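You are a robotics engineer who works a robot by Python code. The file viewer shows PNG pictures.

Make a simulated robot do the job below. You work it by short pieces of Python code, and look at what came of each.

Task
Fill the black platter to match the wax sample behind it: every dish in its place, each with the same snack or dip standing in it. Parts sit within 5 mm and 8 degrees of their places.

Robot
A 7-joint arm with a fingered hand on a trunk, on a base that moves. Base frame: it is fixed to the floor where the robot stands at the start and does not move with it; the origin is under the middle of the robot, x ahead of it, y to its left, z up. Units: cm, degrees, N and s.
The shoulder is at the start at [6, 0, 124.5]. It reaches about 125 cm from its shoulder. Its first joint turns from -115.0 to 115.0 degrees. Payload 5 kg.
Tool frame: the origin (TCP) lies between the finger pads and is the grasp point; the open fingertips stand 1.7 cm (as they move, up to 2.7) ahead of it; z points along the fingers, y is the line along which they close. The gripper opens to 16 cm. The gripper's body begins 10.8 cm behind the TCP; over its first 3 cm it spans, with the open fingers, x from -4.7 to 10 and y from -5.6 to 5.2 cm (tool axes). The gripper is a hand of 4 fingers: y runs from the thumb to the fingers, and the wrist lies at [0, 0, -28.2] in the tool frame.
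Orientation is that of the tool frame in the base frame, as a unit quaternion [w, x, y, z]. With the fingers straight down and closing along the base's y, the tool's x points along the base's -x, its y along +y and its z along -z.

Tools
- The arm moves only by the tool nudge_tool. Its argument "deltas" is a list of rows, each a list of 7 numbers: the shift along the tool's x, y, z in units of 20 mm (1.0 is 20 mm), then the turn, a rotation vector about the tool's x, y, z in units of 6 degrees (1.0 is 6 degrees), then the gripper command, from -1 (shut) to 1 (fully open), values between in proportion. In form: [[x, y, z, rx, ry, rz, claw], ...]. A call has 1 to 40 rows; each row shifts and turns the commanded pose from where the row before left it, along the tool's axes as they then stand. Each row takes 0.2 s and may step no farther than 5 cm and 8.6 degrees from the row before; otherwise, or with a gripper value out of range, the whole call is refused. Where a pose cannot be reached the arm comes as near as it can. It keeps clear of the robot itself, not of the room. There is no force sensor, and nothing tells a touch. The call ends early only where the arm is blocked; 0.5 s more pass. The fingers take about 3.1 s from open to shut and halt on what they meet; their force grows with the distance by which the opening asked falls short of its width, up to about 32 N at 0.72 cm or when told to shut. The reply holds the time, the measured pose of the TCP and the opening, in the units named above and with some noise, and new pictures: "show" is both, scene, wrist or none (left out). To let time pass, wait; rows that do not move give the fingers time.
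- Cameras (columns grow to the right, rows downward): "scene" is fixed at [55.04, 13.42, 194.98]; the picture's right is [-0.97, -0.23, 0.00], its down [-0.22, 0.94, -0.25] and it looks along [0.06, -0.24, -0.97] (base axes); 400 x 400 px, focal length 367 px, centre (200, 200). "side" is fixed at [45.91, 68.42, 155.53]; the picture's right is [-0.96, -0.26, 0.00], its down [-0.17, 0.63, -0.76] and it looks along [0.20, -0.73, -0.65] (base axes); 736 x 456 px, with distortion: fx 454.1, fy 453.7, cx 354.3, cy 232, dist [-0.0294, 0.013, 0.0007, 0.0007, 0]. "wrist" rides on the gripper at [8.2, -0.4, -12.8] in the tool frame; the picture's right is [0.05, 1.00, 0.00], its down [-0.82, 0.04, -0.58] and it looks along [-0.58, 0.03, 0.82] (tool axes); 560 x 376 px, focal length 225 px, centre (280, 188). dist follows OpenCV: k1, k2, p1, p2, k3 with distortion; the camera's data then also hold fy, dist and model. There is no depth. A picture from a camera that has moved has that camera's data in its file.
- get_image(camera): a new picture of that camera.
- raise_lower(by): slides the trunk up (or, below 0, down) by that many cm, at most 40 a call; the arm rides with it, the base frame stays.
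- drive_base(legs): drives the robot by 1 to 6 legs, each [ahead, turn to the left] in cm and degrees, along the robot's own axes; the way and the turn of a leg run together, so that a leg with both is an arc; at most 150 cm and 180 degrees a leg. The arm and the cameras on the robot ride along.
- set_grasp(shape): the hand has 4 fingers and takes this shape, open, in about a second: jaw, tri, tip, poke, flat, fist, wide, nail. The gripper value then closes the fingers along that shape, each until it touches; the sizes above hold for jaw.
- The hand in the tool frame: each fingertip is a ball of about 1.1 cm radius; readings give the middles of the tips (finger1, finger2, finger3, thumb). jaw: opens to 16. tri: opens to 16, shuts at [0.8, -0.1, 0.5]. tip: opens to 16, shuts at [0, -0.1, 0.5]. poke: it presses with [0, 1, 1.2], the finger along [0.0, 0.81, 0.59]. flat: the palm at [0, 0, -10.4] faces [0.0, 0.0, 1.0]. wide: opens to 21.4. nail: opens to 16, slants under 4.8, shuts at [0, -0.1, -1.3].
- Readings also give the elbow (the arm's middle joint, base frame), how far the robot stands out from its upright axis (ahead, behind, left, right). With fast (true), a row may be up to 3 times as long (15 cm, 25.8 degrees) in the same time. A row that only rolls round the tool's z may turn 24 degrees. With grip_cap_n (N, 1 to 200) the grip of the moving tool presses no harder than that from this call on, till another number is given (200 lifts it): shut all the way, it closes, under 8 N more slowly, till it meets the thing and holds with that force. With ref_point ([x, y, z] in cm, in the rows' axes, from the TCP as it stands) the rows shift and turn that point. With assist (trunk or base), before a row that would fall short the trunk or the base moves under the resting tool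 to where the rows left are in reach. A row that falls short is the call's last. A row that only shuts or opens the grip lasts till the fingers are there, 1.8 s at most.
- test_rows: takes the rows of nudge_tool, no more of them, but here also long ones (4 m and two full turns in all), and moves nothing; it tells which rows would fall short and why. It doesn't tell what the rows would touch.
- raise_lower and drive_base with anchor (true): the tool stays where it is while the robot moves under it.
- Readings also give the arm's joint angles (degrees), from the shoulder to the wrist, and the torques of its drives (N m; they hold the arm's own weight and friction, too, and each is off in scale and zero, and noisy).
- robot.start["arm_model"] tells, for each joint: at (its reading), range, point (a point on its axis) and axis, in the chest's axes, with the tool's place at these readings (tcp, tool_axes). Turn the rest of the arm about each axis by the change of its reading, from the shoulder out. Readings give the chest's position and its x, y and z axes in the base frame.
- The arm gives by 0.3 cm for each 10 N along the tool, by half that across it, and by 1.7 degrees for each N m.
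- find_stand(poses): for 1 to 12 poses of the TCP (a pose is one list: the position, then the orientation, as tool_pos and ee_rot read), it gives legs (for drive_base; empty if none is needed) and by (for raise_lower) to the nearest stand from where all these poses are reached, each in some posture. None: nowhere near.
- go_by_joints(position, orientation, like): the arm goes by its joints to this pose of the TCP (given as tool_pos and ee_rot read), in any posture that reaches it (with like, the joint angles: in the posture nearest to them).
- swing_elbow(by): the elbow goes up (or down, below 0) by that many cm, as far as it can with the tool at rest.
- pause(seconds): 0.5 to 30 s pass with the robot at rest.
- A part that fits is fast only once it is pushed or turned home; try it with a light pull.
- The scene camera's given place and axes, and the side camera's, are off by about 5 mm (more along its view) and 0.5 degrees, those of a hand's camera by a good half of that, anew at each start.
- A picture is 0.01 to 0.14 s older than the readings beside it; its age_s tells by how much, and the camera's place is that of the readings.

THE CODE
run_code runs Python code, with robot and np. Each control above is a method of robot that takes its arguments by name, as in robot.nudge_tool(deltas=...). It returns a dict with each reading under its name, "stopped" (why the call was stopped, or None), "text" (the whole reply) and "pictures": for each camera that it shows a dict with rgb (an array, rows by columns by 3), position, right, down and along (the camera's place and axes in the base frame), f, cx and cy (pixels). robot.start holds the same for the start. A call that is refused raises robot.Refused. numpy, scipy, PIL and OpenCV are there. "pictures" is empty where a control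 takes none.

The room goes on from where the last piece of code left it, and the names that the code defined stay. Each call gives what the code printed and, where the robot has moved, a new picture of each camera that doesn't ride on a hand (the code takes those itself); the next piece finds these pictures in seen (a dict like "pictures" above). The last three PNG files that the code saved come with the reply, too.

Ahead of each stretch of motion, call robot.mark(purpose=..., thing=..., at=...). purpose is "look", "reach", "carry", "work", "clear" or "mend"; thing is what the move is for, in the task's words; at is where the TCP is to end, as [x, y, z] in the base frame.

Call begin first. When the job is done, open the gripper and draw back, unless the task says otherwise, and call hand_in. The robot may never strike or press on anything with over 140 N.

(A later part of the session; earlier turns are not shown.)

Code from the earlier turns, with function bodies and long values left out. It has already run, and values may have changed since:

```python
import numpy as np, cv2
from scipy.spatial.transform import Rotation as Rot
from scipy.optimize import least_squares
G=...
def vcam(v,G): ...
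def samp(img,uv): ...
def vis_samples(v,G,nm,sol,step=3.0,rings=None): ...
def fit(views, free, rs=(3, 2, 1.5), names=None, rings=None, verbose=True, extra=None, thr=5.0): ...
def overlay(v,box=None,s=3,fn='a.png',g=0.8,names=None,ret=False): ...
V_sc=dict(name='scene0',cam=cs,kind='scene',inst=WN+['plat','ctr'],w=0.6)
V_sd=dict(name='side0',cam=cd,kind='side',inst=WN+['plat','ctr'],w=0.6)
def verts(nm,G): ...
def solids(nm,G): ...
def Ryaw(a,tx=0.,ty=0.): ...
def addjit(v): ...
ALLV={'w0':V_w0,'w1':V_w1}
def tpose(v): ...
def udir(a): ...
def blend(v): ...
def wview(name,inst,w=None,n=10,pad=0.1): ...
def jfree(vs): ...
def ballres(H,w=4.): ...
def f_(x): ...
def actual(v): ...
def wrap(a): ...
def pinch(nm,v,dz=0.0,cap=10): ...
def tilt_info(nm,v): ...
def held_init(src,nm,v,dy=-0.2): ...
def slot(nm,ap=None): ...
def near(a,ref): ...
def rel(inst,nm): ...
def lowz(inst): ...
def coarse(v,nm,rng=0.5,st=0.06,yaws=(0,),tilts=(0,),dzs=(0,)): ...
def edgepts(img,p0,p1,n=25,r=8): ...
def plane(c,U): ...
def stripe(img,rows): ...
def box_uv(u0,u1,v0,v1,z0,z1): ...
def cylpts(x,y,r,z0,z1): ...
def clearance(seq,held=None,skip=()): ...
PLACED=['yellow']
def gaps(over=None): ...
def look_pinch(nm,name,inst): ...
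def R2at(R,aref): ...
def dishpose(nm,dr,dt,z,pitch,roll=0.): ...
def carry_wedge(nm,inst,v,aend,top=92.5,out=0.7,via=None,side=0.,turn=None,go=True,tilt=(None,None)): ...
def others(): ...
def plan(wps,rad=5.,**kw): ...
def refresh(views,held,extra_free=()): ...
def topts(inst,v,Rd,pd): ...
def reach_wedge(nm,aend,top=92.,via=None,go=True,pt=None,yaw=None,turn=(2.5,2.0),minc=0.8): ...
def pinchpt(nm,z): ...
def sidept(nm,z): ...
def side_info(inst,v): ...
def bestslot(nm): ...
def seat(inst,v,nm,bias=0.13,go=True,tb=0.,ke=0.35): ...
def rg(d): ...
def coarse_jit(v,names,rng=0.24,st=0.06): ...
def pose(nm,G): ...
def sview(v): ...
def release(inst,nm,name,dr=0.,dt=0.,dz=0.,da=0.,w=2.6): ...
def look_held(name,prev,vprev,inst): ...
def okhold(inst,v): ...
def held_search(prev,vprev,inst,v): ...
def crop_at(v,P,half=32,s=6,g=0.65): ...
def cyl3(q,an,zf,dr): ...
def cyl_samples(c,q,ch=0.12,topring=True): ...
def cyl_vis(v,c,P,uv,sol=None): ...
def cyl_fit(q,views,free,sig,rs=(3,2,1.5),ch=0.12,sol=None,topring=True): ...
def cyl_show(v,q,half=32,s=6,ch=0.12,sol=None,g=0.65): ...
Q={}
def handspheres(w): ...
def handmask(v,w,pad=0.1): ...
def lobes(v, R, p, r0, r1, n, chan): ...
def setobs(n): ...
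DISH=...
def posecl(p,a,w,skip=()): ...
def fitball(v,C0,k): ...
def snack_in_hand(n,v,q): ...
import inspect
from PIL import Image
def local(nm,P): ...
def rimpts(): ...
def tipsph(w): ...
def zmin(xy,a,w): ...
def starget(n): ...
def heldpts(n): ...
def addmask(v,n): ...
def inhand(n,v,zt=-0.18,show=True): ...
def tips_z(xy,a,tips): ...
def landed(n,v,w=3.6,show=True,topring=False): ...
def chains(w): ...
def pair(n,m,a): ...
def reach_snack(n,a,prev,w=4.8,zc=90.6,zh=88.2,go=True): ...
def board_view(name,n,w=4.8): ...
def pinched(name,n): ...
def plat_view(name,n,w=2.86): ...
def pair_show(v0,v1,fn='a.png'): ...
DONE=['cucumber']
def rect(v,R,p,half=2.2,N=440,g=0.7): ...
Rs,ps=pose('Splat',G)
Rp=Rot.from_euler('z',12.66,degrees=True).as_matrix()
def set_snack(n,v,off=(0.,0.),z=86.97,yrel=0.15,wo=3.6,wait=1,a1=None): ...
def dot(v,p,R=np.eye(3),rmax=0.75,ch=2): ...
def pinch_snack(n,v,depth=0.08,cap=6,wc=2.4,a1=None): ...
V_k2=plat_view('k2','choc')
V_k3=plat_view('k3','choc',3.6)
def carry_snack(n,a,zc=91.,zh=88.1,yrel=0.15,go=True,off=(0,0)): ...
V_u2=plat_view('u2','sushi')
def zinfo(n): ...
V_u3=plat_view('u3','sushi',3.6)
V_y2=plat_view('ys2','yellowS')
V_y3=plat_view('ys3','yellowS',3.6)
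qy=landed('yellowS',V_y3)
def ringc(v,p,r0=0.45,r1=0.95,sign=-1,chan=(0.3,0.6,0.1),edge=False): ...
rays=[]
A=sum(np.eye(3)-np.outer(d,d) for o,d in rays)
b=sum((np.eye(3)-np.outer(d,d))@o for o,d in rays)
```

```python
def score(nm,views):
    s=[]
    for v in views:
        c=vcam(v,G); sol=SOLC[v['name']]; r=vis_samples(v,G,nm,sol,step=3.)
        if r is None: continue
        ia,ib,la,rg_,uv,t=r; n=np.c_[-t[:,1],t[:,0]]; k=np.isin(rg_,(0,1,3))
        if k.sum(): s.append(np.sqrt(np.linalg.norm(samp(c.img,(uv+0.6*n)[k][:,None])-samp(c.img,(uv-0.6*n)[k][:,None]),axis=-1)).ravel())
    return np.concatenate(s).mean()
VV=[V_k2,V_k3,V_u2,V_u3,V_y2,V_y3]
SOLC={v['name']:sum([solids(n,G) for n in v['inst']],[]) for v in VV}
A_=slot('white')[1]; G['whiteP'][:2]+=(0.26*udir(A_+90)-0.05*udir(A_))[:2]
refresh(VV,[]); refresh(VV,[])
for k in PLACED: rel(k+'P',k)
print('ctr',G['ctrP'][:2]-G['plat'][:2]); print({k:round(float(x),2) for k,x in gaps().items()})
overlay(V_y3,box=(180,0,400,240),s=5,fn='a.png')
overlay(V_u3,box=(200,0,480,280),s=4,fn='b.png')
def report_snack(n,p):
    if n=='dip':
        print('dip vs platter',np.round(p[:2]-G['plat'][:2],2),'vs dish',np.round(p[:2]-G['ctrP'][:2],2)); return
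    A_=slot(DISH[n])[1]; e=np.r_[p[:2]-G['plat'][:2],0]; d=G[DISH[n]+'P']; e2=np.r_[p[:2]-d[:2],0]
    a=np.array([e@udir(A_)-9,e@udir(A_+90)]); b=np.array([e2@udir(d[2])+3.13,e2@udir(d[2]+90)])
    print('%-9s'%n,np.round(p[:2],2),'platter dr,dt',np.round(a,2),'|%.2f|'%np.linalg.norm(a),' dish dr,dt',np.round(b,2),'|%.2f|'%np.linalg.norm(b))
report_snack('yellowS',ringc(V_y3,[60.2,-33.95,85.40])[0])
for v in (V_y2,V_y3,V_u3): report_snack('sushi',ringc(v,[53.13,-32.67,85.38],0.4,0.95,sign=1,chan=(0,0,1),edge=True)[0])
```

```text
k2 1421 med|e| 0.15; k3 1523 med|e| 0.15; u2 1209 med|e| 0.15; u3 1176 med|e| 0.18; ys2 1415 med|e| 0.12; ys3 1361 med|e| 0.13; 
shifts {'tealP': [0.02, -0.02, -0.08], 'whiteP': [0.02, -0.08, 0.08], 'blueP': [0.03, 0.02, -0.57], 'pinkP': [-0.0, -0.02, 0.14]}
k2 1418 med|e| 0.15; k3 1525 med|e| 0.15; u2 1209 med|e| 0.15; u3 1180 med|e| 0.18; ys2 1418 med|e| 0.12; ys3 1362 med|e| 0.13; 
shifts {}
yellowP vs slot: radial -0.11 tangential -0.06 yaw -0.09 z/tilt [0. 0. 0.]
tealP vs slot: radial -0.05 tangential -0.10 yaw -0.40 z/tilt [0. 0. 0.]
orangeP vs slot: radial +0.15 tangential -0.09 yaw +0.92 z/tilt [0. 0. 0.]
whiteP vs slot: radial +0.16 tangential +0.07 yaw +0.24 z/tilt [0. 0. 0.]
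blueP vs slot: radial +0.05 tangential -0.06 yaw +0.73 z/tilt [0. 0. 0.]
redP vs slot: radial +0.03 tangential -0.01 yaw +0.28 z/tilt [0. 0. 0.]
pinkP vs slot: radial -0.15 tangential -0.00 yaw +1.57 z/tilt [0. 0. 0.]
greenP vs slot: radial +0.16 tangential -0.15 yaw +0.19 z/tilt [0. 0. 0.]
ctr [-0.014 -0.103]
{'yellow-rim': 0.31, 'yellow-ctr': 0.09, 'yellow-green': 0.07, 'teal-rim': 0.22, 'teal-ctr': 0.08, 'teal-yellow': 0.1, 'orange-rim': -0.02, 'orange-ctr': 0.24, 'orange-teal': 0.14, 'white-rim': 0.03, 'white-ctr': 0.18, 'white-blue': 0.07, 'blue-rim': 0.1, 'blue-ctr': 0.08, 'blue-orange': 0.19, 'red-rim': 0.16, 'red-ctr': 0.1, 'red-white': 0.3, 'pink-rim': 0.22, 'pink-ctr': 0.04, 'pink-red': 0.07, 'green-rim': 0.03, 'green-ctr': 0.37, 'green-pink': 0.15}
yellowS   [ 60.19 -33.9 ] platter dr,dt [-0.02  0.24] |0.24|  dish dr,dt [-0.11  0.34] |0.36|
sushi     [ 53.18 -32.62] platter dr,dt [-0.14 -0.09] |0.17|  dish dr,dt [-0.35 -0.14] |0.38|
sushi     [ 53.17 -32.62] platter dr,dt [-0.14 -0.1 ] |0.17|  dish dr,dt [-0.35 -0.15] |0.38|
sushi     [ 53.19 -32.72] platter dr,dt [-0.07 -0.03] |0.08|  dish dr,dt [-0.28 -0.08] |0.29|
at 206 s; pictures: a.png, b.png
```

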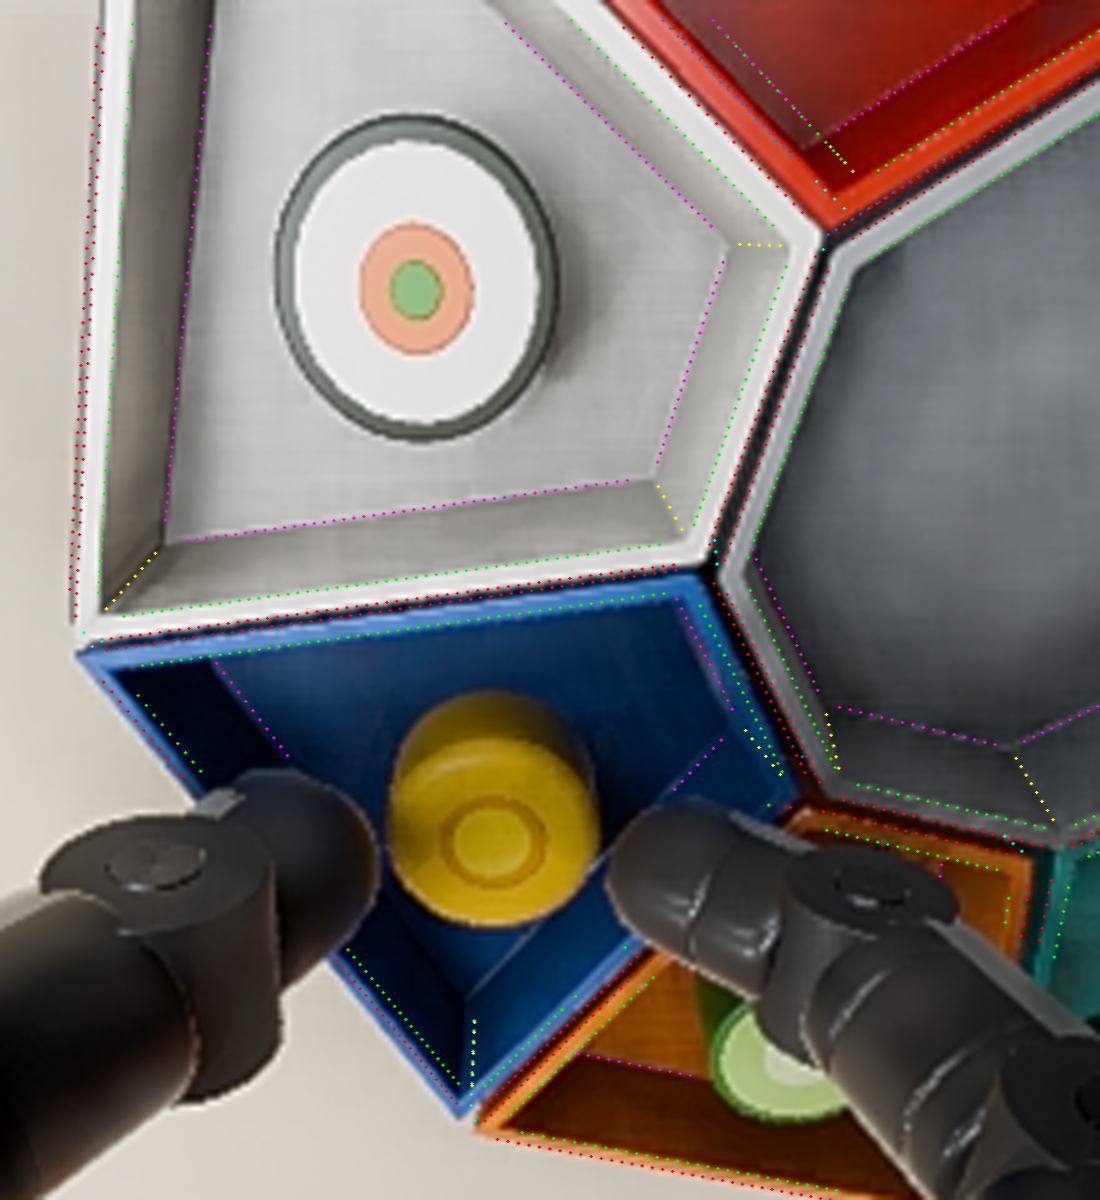

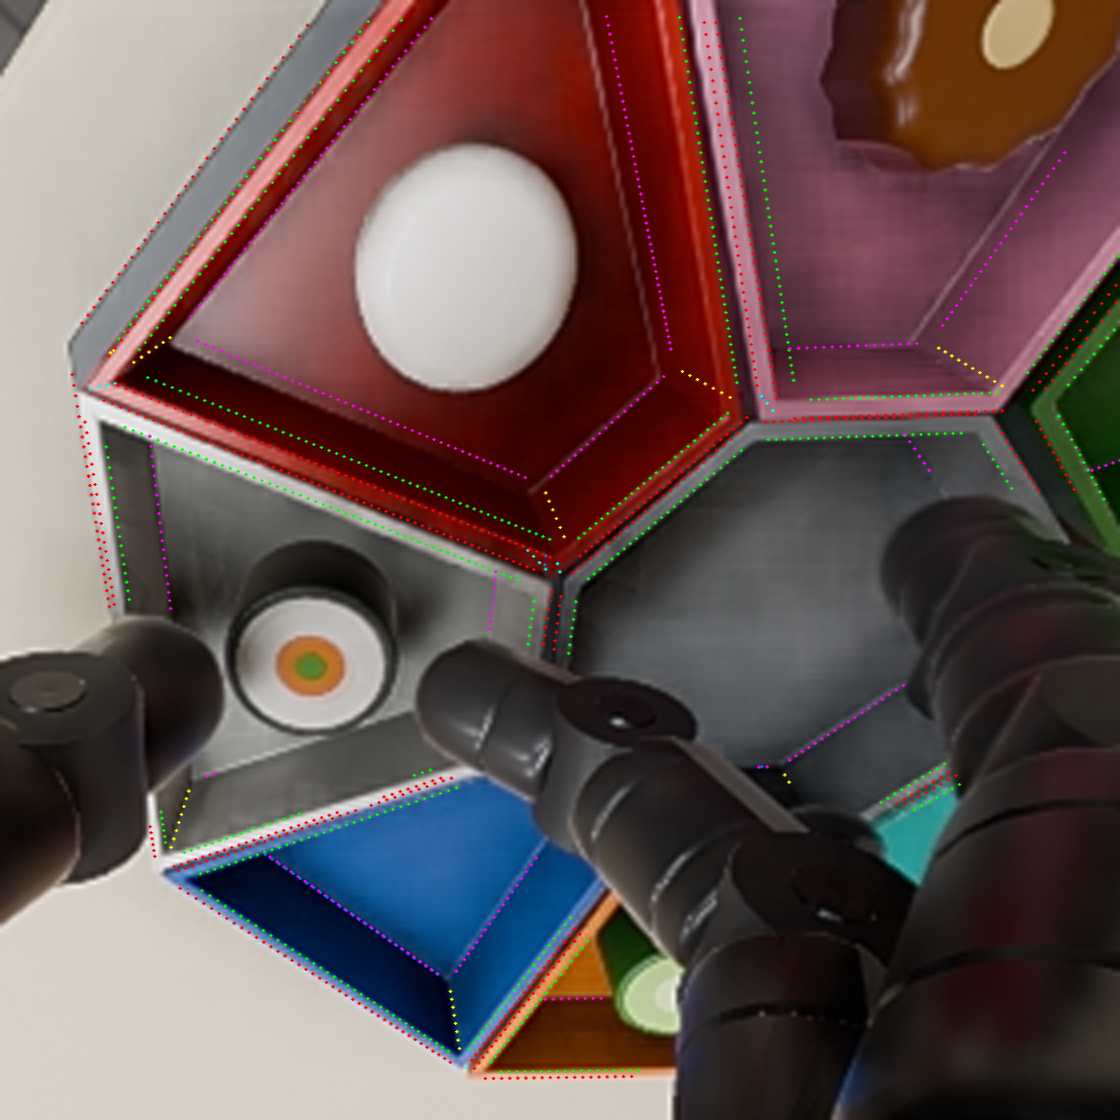

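```python
def coarse_dish(nm,views,rng=0.42,st=0.06,yaws=(-2,-1,0,1,2)):
    data=[]
    for v in views:
        c=vcam(v,G); sol=sum([solids(n,G) for n in v['inst']],[]); r=vis_samples(v,G,nm,sol,step=4.)
        if r is None: continue
        ia,ib,la,rg_,uv,t=r; k=np.isin(rg_,(0,1,3)); V=verts(nm,G)
        if k.sum()>3: data.append((c,cv2.GaussianBlur(c.img,(0,0),0.6),(V[ia]+(V[ib]-V[ia])*la[:,None])[k],np.c_[-t[:,1],t[:,0]][k]))
    if not data: return
    o=np.arange(-rng,rng+1e-6,st); D=np.array([(x,y,0) for x in o for y in o]); ctr=verts(nm,G).mean(0); best=(-1,)
    for yw in yaws:
        R=Rot.from_euler('z',yw,degrees=True).as_matrix(); s=0; N=0
        for c,img,P,n in data:
            U=c.proj(((P-ctr)@R.T+ctr)[None]+D[:,None]); s=s+np.sqrt(np.linalg.norm(samp(img,U+0.6*n)-samp(img,U-0.6*n),axis=2)).sum(1); N+=len(P)
        s=s/N
        if yw==0: s0=s[len(D)//2]
        if s.max()>best[0]: best=(s.max(),yw,D[s.argmax()],R)
    _,yw,d,R=best; G[nm][:2]=(R@(np.r_[G[nm][:2],ctr[2]]-ctr)+ctr+d)[:2]; G[nm][2]+=yw
    print(nm,'N',N,'score %.2f -> %.2f'%(s0,best[0]),yw,np.round(d[:2],2))
for it in range(2):
    for k in others()[1:]: coarse_dish(k,VV)
    refresh(VV,[])
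for k in PLACED: rel(k+'P',k)
print('ctr',G['ctrP'][:2]-G['plat'][:2]); print({k:round(float(x),2) for k,x in gaps().items()})
overlay(V_k3,box=(30,50,370,310),s=3,fn='a.png')
overlay(V_u3,box=(200,0,560,280),s=3,fn='b.png')
overlay(V_y3,box=(180,0,560,250),s=3,fn='c.png')
report_snack('yellowS',ringc(V_y3,[60.2,-33.95,85.40])[0])
for v in (V_y2,V_y3,V_u3): report_snack('sushi',ringc(v,[53.13,-32.67,85.38],0.4,0.95,sign=1,chan=(0,0,1),edge=True)[0])
for v in (V_k3,V_u3,V_u2): report_snack('choc',dot(v,np.r_[Q['choc'][:2],85.3]))
```

```text
ctrP N 801 score 7.40 -> 7.40 0 [0. 0.]
yellowP N 454 score 8.29 -> 8.29 0 [0. 0.]
tealP N 247 score 6.79 -> 6.90 0 [-0.36 -0.24]
orangeP N 257 score 8.94 -> 8.94 0 [0. 0.]
whiteP N 1114 score 9.03 -> 9.03 0 [0. 0.]
blueP N 622 score 7.88 -> 8.18 0 [-0.06  0.  ]
redP N 1097 score 6.21 -> 7.69 0 [ 0.06 -0.3 ]
pinkP N 650 score 6.62 -> 8.55 0 [-0.18 -0.24]
greenP N 667 score 6.39 -> 6.39 0 [0. 0.]
k2 1427 med|e| 0.14; k3 1557 med|e| 0.14; u2 1361 med|e| 0.16; u3 1333 med|e| 0.18; ys2 1451 med|e| 0.12; ys3 1372 med|e| 0.13; 
shifts {'tealP': [0.11, 0.06, 0.42], 'blueP': [0.06, -0.0, 0.04], 'redP': [0.0, 0.03, -0.13], 'pinkP': [0.03, -0.02, 0.0]}
ctrP N 801 score 7.40 -> 7.40 0 [0. 0.]
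yellowP N 454 score 8.29 -> 8.29 0 [0. 0.]
tealP N 239 score 6.41 -> 6.77 0 [-0.24  0.36]
orangeP N 257 score 8.95 -> 8.95 0 [0. 0.]
whiteP N 1114 score 8.99 -> 8.99 0 [0. 0.]
blueP N 621 score 7.88 -> 8.19 0 [-0.06  0.  ]
redP N 1122 score 7.76 -> 7.76 0 [0. 0.]
pinkP N 645 score 8.74 -> 8.74 0 [0. 0.]
greenP N 667 score 6.39 -> 6.39 0 [0. 0.]
k2 1417 med|e| 0.15; k3 1554 med|e| 0.15; u2 1352 med|e| 0.17; u3 1332 med|e| 0.18; ys2 1440 med|e| 0.12; ys3 1369 med|e| 0.13; 
shifts {'tealP': [0.12, -0.12, -0.51], 'blueP': [0.06, 0.0, 0.01]}
yellowP vs slot: radial -0.11 tangential -0.06 yaw -0.10 z/tilt [0. 0. 0.]
tealP vs slot: radial -0.40 tangential +0.04 yaw -0.48 z/tilt [0. 0. 0.]
orangeP vs slot: radial +0.15 tangential -0.08 yaw +0.94 z/tilt [0. 0. 0.]
whiteP vs slot: radial +0.16 tangential +0.07 yaw +0.21 z/tilt [0. 0. 0.]
blueP vs slot: radial +0.05 tangential -0.06 yaw +0.77 z/tilt [0. 0. 0.]
redP vs slot: radial +0.02 tangential +0.27 yaw +0.15 z/tilt [0. 0. 0.]
pinkP vs slot: radial -0.16 tangential +0.30 yaw +1.57 z/tilt [0. 0. 0.]
greenP vs slot: radial +0.16 tangential -0.15 yaw +0.20 z/tilt [0. 0. 0.]
ctr [-0.01  -0.103]
{'yellow-rim': 0.31, 'yellow-ctr': 0.09, 'yellow-green': 0.07, 'teal-rim': 0.57, 'teal-ctr': -0.28, 'teal-yellow': -0.18, 'orange-rim': -0.03, 'orange-ctr': 0.24, 'orange-teal': 0.14, 'white-rim': 0.03, 'white-ctr': 0.18, 'white-blue': 0.06, 'blue-rim': 0.09, 'blue-ctr': 0.08, 'blue-orange': 0.2, 'red-rim': 0.17, 'red-ctr': 0.1, 'red-white': 0.04, 'pink-rim': 0.23, 'pink-ctr': 0.04, 'pink-red': 0.03, 'green-rim': 0.03, 'green-ctr': 0.37, 'green-pink': 0.43}
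yellowS   [ 60.2 -33.9] platter dr,dt [-0.02  0.24] |0.24|  dish dr,dt [-0.11  0.34] |0.36|
sushi     [ 53.18 -32.62] platter dr,dt [-0.14 -0.09] |0.17|  dish dr,dt [-0.35 -0.15] |0.38|
sushi     [ 53.18 -32.62] platter dr,dt [-0.14 -0.09] |0.17|  dish dr,dt [-0.35 -0.15] |0.38|
sushi     [ 53.2  -32.72] platter dr,dt [-0.07 -0.02] |0.07|  dish dr,dt [-0.28 -0.08] |0.29|
choc      [ 50.34 -20.25] platter dr,dt [ 0.11 -0.07] |0.13|  dish dr,dt [ 0.21 -0.29] |0.36|
choc      [ 50.09 -20.18] platter dr,dt [ 0.36 -0.  ] |0.36|  dish dr,dt [ 0.45 -0.23] |0.51|
choc      [ 50.06 -20.19] platter dr,dt [0.38 0.02] |0.38|  dish dr,dt [ 0.48 -0.2 ] |0.52|
at 206 s; pictures: a.png, b.png, c.png
```

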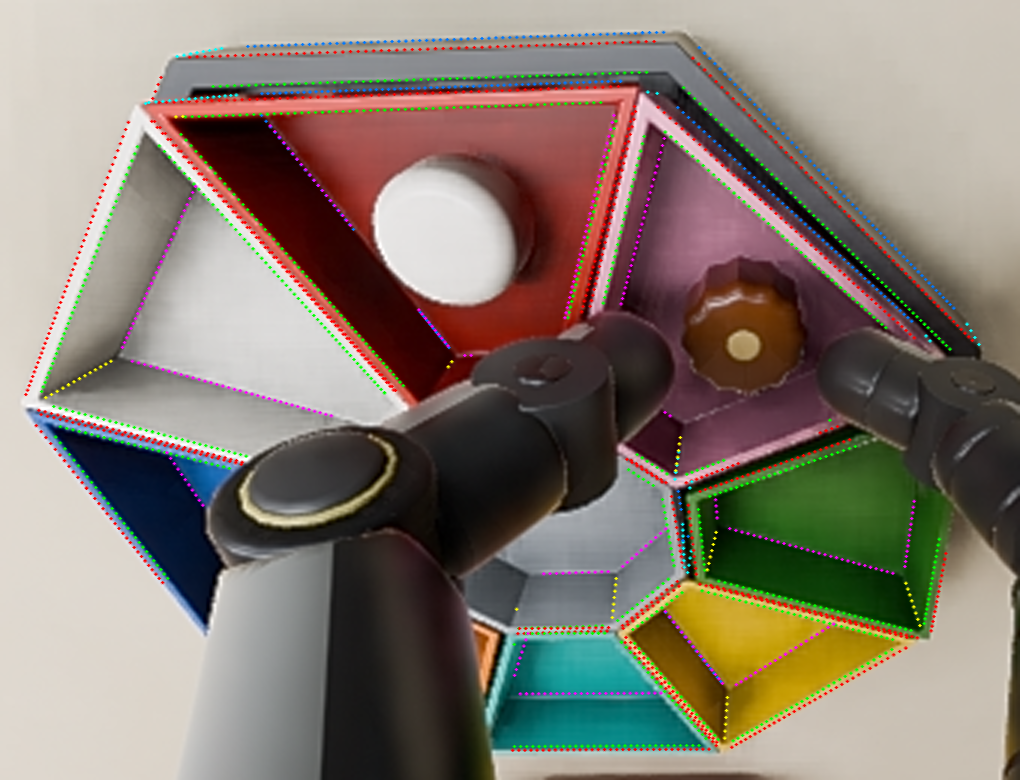

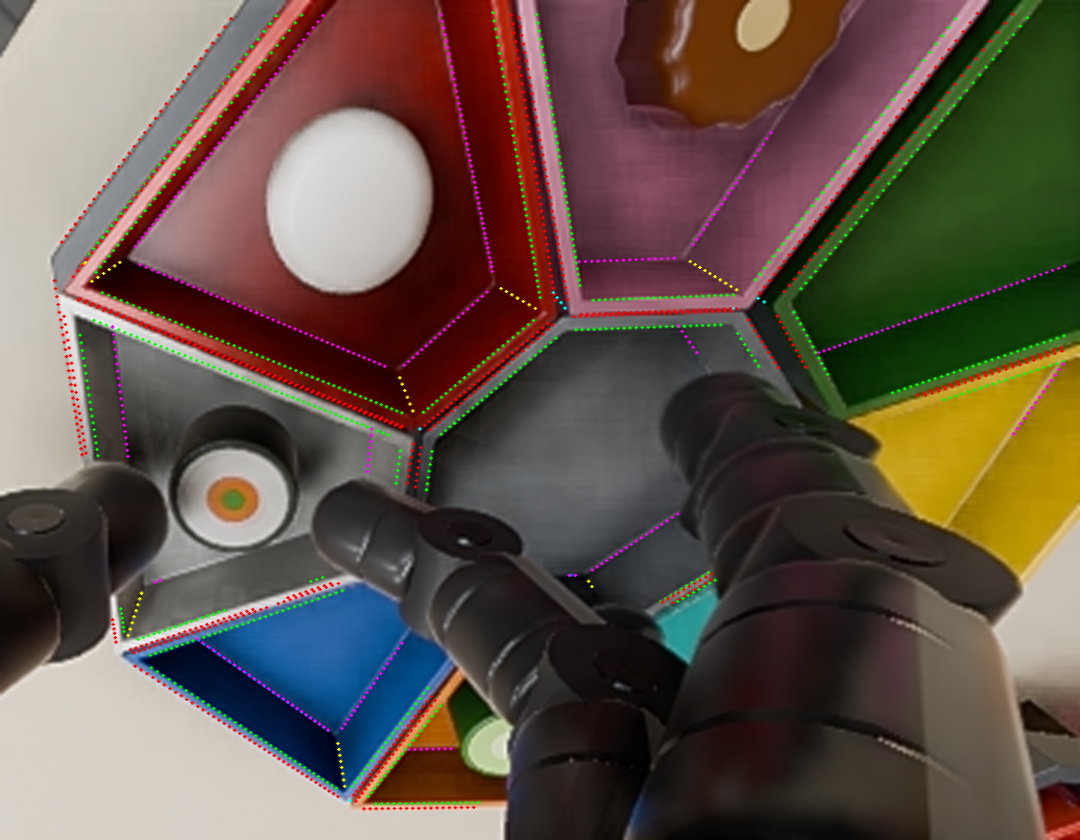

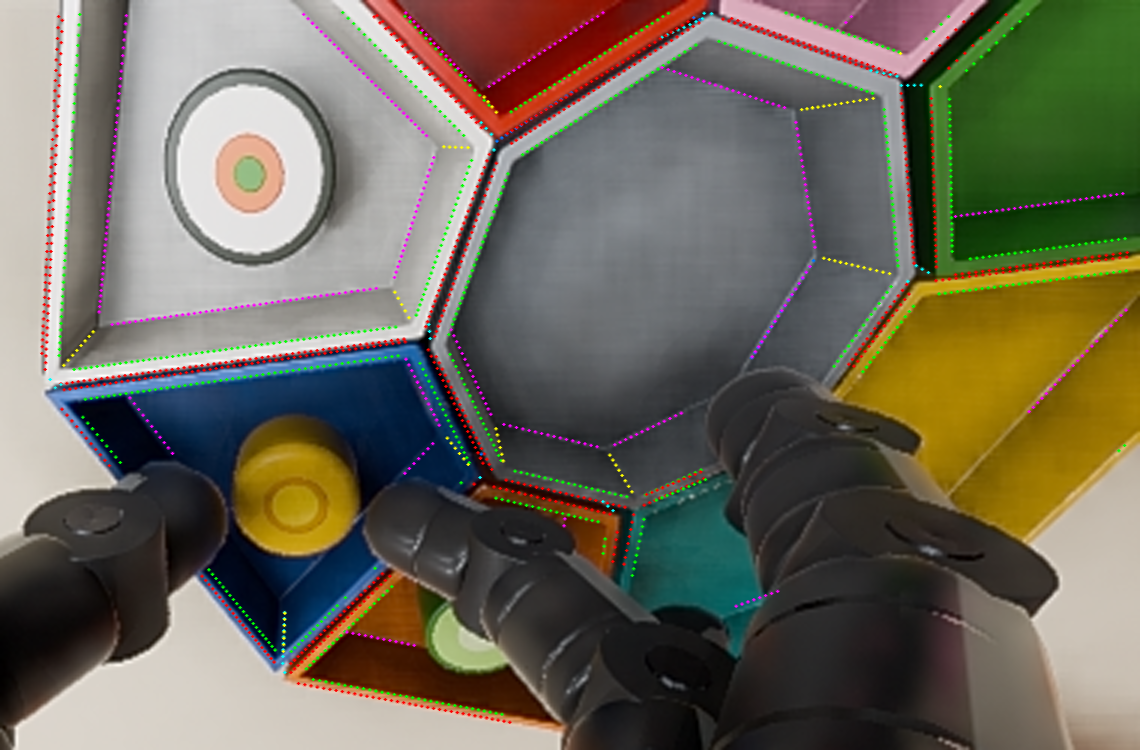

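```python
o,A_=slot('teal'); G['tealP'][:2]=(o-0.06*udir(A_)-0.09*udir(A_+90))[:2]; G['tealP'][2]=A_-0.3
refresh(VV,[]); rel('tealP','teal')
SAVE={k:x.copy() for k,x in G.items()}
import io,contextlib
def rt(nm):
    o,a=slot(nm); d=np.r_[G[nm+'P'][:2]-o[:2],0]; return '%s(%+.2f,%+.2f,%+.1f)'%(nm[:3],d@udir(a),d@udir(a+90),wrap(G[nm+'P'][2]-a))
for vs in (['g4'],['c2'],['c3'],['ws2'],['ws3'],['k2'],['k3'],['u2'],['u3'],['ys2'],['ys3']):
    for k in others(): G[k][:]=SAVE[k]
    v=[ALLV[k] for k in vs]
    if vs==['g4']: v[0]['inst']=others()
    with contextlib.redirect_stdout(io.StringIO()):
        coarse_jit(v[0],others()); fit(v,jfree(v),names=others())
        for k in ('whiteP','redP','pinkP'): coarse_dish(k,v,rng=0.36,yaws=(0,))
        refresh(v,[])
    print(vs,' '.join(rt(k) for k in ('green','pink','red','white','blue','orange')),'ctr',np.round(G['ctrP'][:2]-G['plat'][:2],2))
for k in SAVE:
    if k in others() or k in [v['jit'] for v in VV]: G[k][:]=SAVE[k]
Image.fromarray(np.hstack([rect(V_u3,Rp,np.r_[50.34,-20.25,85.3]),rect(V_k3,Rp,np.r_[50.34,-20.25,85.3])])).save('a.png')
```

```text
k2 1441 med|e| 0.14; k3 1575 med|e| 0.15; u2 1369 med|e| 0.17; u3 1343 med|e| 0.18; ys2 1463 med|e| 0.12; ys3 1381 med|e| 0.13; 
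shifts {}
tealP vs slot: radial -0.05 tangential -0.10 yaw -0.40 z/tilt [0. 0. 0.]
['g4'] gre(+0.15,-0.12,+0.7) pin(-0.03,+0.05,+2.2) red(+0.11,+0.02,+0.5) whi(+0.09,-0.17,-0.3) blu(+0.08,-0.03,+1.6) ora(+0.05,-0.07,+0.7) ctr [-0.03 -0.01]
['c2'] gre(+0.16,-0.19,+0.2) pin(-0.47,+0.15,+1.8) red(+0.02,+0.27,+0.1) whi(-0.20,+0.22,+0.4) blu(+0.04,-0.08,+1.2) ora(+0.03,-0.08,+0.4) ctr [-0.02  0.  ]
['c3'] gre(+0.14,-0.17,+0.2) pin(-0.06,+0.02,+1.9) red(+0.02,+0.27,+0.1) whi(+0.09,-0.13,+0.0) blu(+0.05,-0.09,+1.2) ora(+0.15,-0.08,+1.0) ctr [-0.02 -0.01]
['ws2'] gre(+0.17,-0.14,+0.6) pin(-0.00,+0.05,+2.3) red(+0.12,-0.03,+0.3) whi(+0.08,-0.22,-0.4) blu(+0.05,-0.09,+0.9) ora(+0.17,-0.06,+0.8) ctr [-0.04 -0.01]
['ws3'] gre(+0.15,-0.13,+0.4) pin(-0.01,+0.06,+2.2) red(+0.04,+0.21,-0.2) whi(+0.19,-0.02,-0.3) blu(+0.08,-0.13,+1.0) ora(+0.14,-0.12,+0.7) ctr [-0.08 -0.03]
['k2'] gre(+0.14,-0.12,+0.3) pin(-0.05,+0.49,+2.2) red(+0.03,+0.25,+0.1) whi(+0.15,+0.04,+0.1) blu(+0.02,-0.05,+0.8) ora(+0.16,-0.08,+0.9) ctr [-0.07 -0.02]
['k3'] gre(+0.15,-0.16,+0.3) pin(-0.15,+0.29,+1.8) red(+0.00,+0.28,+0.1) whi(+0.17,+0.07,+0.1) blu(+0.07,-0.03,+0.8) ora(+0.16,-0.08,+0.9) ctr [ 0.   -0.09]
['u2'] gre(+0.18,-0.13,+0.4) pin(-0.15,+0.31,+1.6) red(+0.02,+0.26,-0.0) whi(+0.19,+0.06,+0.1) blu(+0.05,-0.06,+0.8) ora(+0.15,-0.07,+1.0) ctr [-0.01 -0.1 ]
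['u3'] gre(+0.17,-0.15,+0.4) pin(-0.18,+0.30,+1.6) red(+0.01,+0.28,-0.0) whi(+0.20,+0.14,-0.6) blu(+0.09,-0.04,+0.8) ora(+0.15,-0.07,+1.2) ctr [ 0.01 -0.1 ]
['ys2'] gre(+0.17,-0.16,+0.1) pin(-0.15,+0.28,+1.5) red(-0.41,+0.02,-0.2) whi(+0.15,+0.06,+0.2) blu(+0.05,-0.09,+0.7) ora(+0.15,-0.09,+0.9) ctr [-0.02 -0.1 ]
['ys3'] gre(+0.16,-0.15,+0.1) pin(-0.15,+0.29,+1.5) red(-0.41,+0.06,+0.1) whi(+0.15,+0.06,+0.2) blu(+0.19,-0.11,+0.1) ora(+0.15,-0.10,+0.9) ctr [-0.02 -0.11]
at 206 s; pictures: a.png
```

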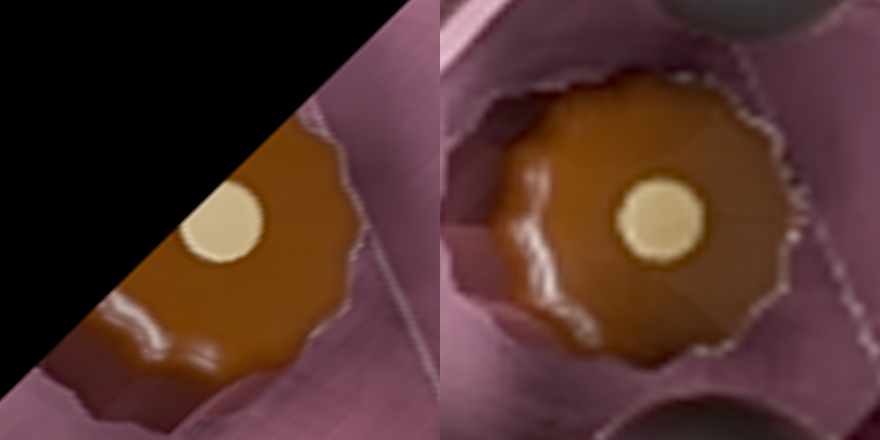

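```python
Q['yellowS']=qy; Q['yellowS'][:2]=[60.2,-33.9]; setobs('yellowS'); DONE.append('yellowS'); RIM=rimpts()
def tipsph(w):
    out=[]
    for (P,Rr),tip,rho in zip(chains(w)[:2],([0,w/2+0.88,0.56],[0,-w/2-1.2,0.40]),(1.1,1.33)):
        P=np.array(P,float); d=P[1]-P[0]
        for u in np.linspace(0,1,12): out.append([*(np.array(tip)+d*u),rho+0.1*u])
    return np.array(out)
def tips_z(xy,a,tips):
    out=[]
    for t_,rho in zip(tips,(1.1,1.1,1.1,1.33)):
        C=np.r_[xy,0]+Ryaw(a)@t_; dd=np.linalg.norm(C[:2]-RIM[:,:2],axis=1); out.append(np.where(dd<rho,RIM[:,2]+np.sqrt(np.maximum(rho**2-dd**2,0))-C[2],0).max())
    return np.round(out,2)
for n in ['carrot','purple','pinkS']: print(n,' '.join('%d:%.2f'%(a,max(zmin(starget(n)[:2]+0.18*udir(a)[:2],a,3.6))) for a in range(40,171,10)))
seq=reach_snack('carrot',87.7,'yellowS')
V_r0,qn=board_view('ca0','carrot')
pc_=ringc(V_r0,np.r_[Q['carrot'][:2],85.28],0.35,0.9,sign=-1,chan=(0,1,0),edge=True); print(pc_)
print(lobes(V_r0,np.eye(3),np.r_[pc_[0][:2],85.26],1.1,1.9,6,[1,0,-1]))
Image.fromarray(rect(V_r0,np.eye(3),np.r_[pc_[0][:2],85.26])).save('b.png')
```

```text
carrot 40:87.11 50:87.10 60:87.06 70:86.95 80:87.00 90:87.04 100:87.05 110:87.05 120:87.03 130:86.97 140:86.92 150:87.03 160:87.07 170:87.09
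purple 40:87.05 50:87.06 60:87.06 70:87.06 80:87.04 90:86.97 100:86.99 110:87.06 120:87.08 130:87.08 140:87.06 150:86.99 160:87.02 170:87.03
pinkS 40:87.00 50:86.93 60:87.03 70:87.08 80:87.09 90:87.07 100:87.03 110:87.01 120:87.03 130:87.03 140:87.01 150:86.95 160:87.03 170:87.10
19 rows {'sample': 8.3, 'sign': 30.1, 'wall': 37.4, 'dip': 2.2, 'purple': 7.3, 'pinkS': 4.6, 'carrot': 1.2, 'cucumber': 1.3, 'whiteS': 5.2, 'choc': 3.9, 'sushi': 3.2, 'yellowS': 0.3}
every row is in reach
fingertips at the last pose, as now be
t 210.5 stop None pos [54.22, 27.1, 87.81] cmd [54.17  27.056 88.2  ] a 87.7 rot err [ 0.341 -0.121  0.221] w 4.84
   tips [[2.99, 12.5, -1.47], [-0.01, 3.5, 0.58], [-2.94, 12.54, -1.46], [0.02, -3.58, 0.39]] 
   q [-22.7, 42.6, 8.0, 119.4, -17.8, 19.2, -42.0] elbow [39.96, 14.86, 158.46] tq [-1.49, -37.03, 4.49, -8.73, -0.61, -0.24, 0.19]
carrot was [54.167 26.986] now [54.138 26.97 ] tool (array([54.225, 27.086, 87.838]), np.float64(87.66325174088944))
(array([54.139, 26.923, 85.28 ]), np.float64(0.5787748215769617))
('mean r 1.50 lobe amp 0.089 lobe at -6.4 centre off', array([-0.017,  0.023]))
at 211 s; pictures: scene, side, a.png, c.png, b.png
```

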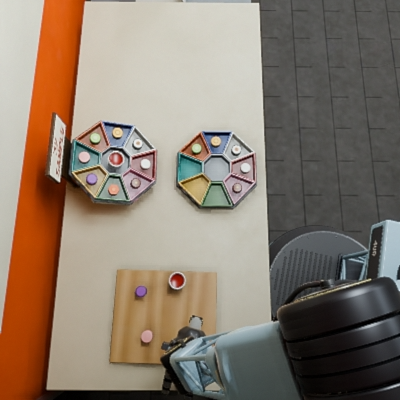

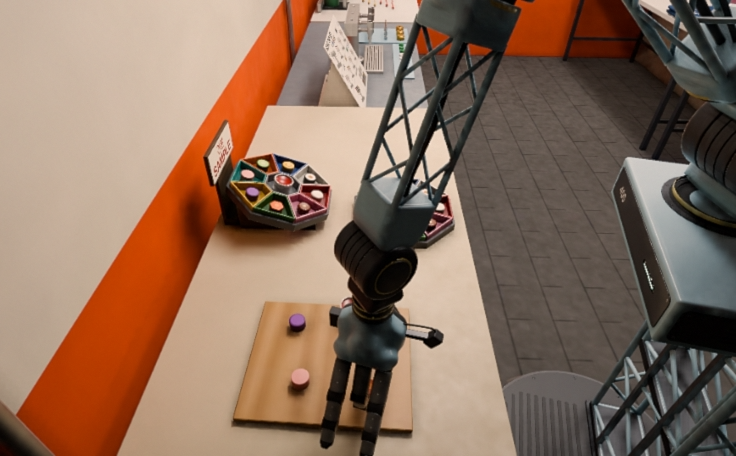

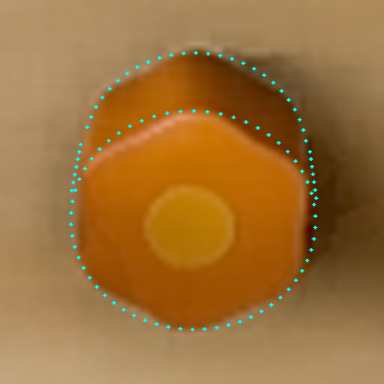

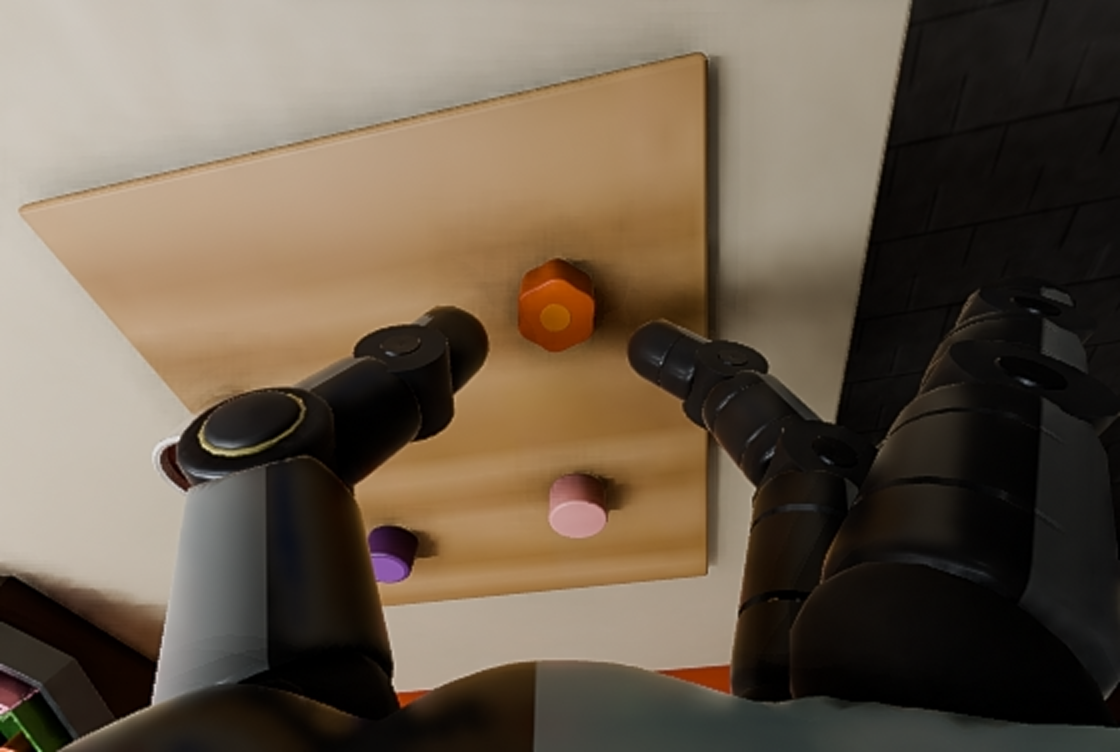

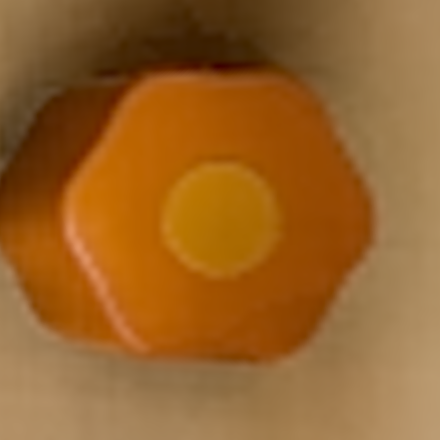

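```python
Q['carrot']=qn; Q['carrot'][:2]=(qn[:2]+pc_[0][:2])/2
pinch_snack('carrot',V_r0,depth=0.03,wc=2.1)
V_r1=wview('ca1',[],2.6,pad=-0.05); p1=ringc(V_r1,np.r_[Q['carrot'][:2],85.28],0.35,0.9,sign=-1,chan=(0,1,0),edge=True)[0]; Rt,pt=tpose(V_r1); hr=Rt.T@(p1-pt); print(p1,hr,actual(V_r1))
Image.fromarray(rect(V_r1,np.eye(3),np.r_[p1[:2],85.26])).save('b.png')
Image.fromarray(cv2.resize(np.clip(V_r1['cam'].img,0,255).astype(np.uint8),None,fx=2,fy=2,interpolation=cv2.INTER_CUBIC)).save('c.png')
# the sample's carrot once more, in the sample's own plane
Vg=verts('Sgreen',G); F=Vg[12:]; ex=(F[0]+F[1])/2-(F[2]+F[3])/2; ex/=np.linalg.norm(ex); Pg=(F[0]+F[1])/2-ex*(3.15-0.574)+Rs[:,2]*2.0
res=[]
for k,v in ALLV.items():
    c=vcam(v,G); u=c.proj(Pg); d=np.linalg.norm(Pg-c.p)
    if v['kind']=='wrist' and (Pg-c.p)@c.R[2]>0 and 10<u[0]<550 and 10<u[1]<325: res.append((d,k))
res.sort(); print(res)
Image.fromarray(np.hstack([rect(ALLV[k],Rs,Pg,N=300) for d,k in res[:3]]+[rect(V_sc,Rs,Pg,N=300),rect(V_sd,Rs,Pg,N=300)])).save('a.png')
```

```text
target [54.141 27.016 85.23 ] err now [ 0.055  0.03  -0.362]
t 213.4 stop None pos [54.2, 26.9, 85.32] cmd [54.117 27.003 85.484] a 87.7 rot err [ 0.229 -0.005  0.106] w 2.9
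   tips [[2.99, 10.82, -0.16], [-0.02, 2.37, 0.61], [-3.0, 10.65, -0.14], [-0.02, -2.7, 0.33]] 
   q [-23.5, 45.5, 6.9, 118.9, -18.5, 16.8, -41.4] elbow [40.95, 16.14, 156.4] tq [-2.69, -36.35, 4.0, -6.45, -0.59, -0.2, 0.25]
[54.163 26.802 85.28 ] [ 0.012 -0.084 -0.   ] (array([54.178, 26.886, 85.279]), np.float64(87.74191365650942))
[(np.float64(21.43611504609063), 'h1'), (np.float64(22.80814247790798), 'white_h'), (np.float64(75.43530874556394), 'w0')]
at 213 s; pictures: scene, side, b.png, c.png, a.png
```

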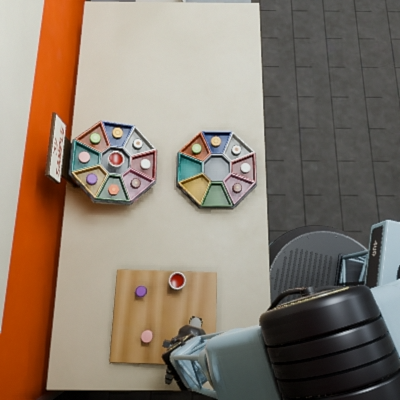

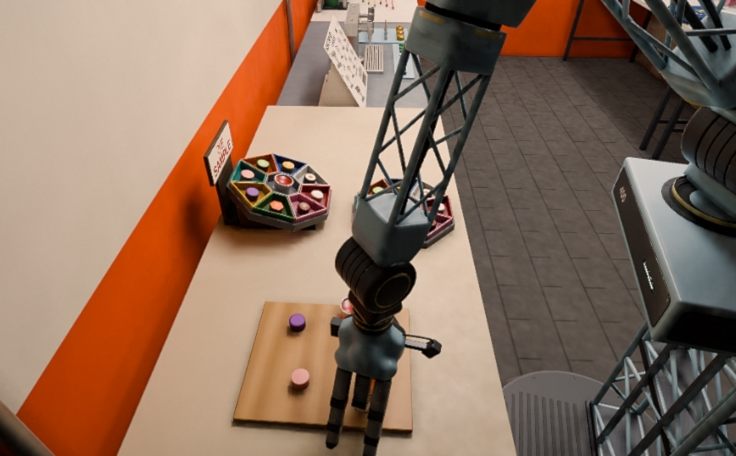

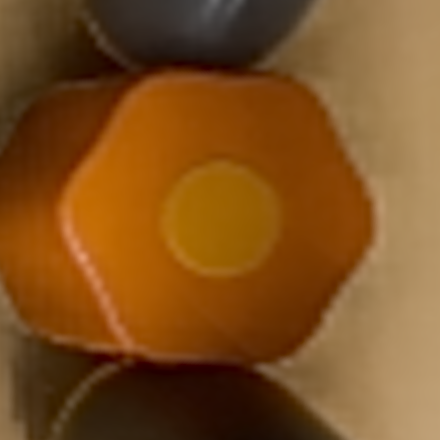

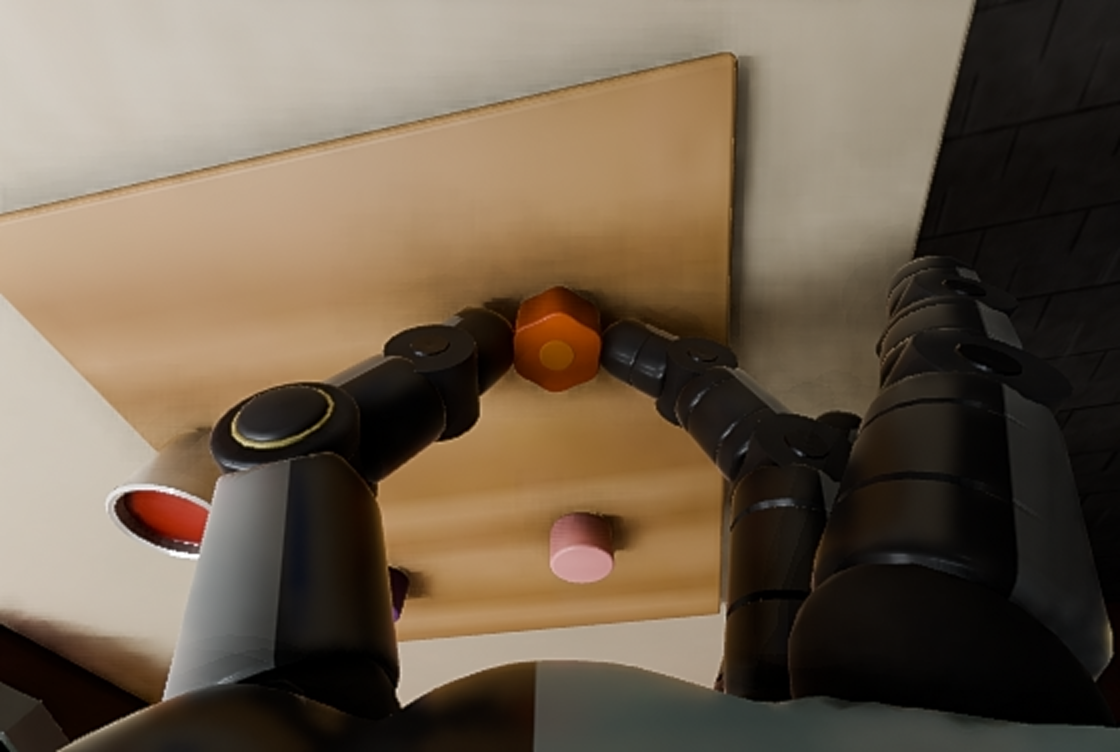

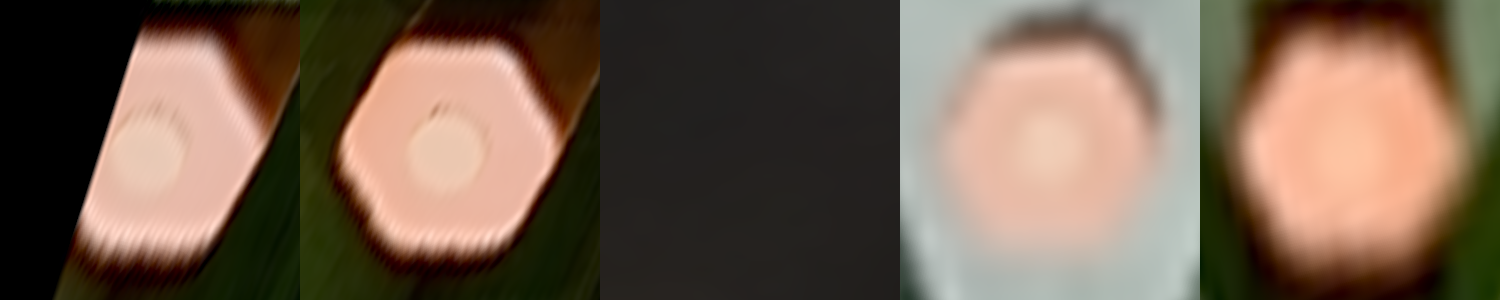

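```python
seq=carry_snack('carrot',102.,zh=88.1,off=(0.01,-0.08),yrel=0.11)
V_r2=plat_view('ca2','carrot'); pair_show(V_r1,V_r2); zinfo('carrot')
Rt,pt=tpose(V_r2); p2=ringc(V_r2,pt+Rt@hr,0.35,0.9,sign=-1,chan=(0,1,0),edge=True)[0]; print(Rt.T@(p2-pt))
Image.fromarray(rect(V_r2,Rp,p2)).save('b.png')
refresh([V_y3,V_r2],[]); print(' '.join(rt(k) for k in PLACED))
```

```text
16 rows {'sample': 16.8, 'sign': 30.7, 'wall': 37.5, 'dip': 2.7, 'purple': 10.4, 'pinkS': 5.7, 'dishes': 0.8, 'cucumber': 8.3, 'whiteS': 6.2, 'choc': 3.2, 'sushi': 8.0, 'yellowS': 8.9}
t 217.0 stop None pos [56.14, -16.16, 88.05] cmd [ 56.053 -16.106  88.1  ] a 102.0 rot err [ 0.24  -0.09   0.294] w 2.89
   tips [[2.97, 9.79, 0.38], [-0.02, 2.37, 0.61], [-3.02, 10.22, 0.13], [-0.02, -2.7, 0.33]] 
   q [30.8, 42.1, 15.2, 123.3, -34.1, 18.4, -88.5] elbow [38.13, -17.85, 158.53] tq [-4.56, -35.22, 5.03, -6.33, -0.66, -0.32, 0.26]
ca2 1584 med|e| 0.17; 
jit [ 0.032  0.052  0.035  0.075 -0.058  0.047] tool (array([ 56.162, -16.171,  87.982]), np.float64(101.79485989845713))
tips [ 0.   87.03  0.    0.  ] opened [87.05 86.19]
[ 0.007 -0.077 -0.   ]
ys3 1462 med|e| 0.14; ca2 1613 med|e| 0.13; 
shifts {'tealP': [-0.03, 0.0, 0.2], 'blueP': [-0.02, -0.18, -0.71], 'greenP': [-0.01, -0.02, 0.09]}
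yel(-0.12,-0.07,-0.1) tea(-0.07,-0.09,-0.2) ora(+0.16,-0.10,+0.9) whi(+0.17,+0.07,+0.2) blu(+0.22,-0.11,+0.0) red(+0.04,+0.28,+0.3) pin(-0.17,+0.28,+1.4) gre(+0.14,-0.14,+0.3)
at 217 s; pictures: scene, side, c.png, a.png, b.png
```

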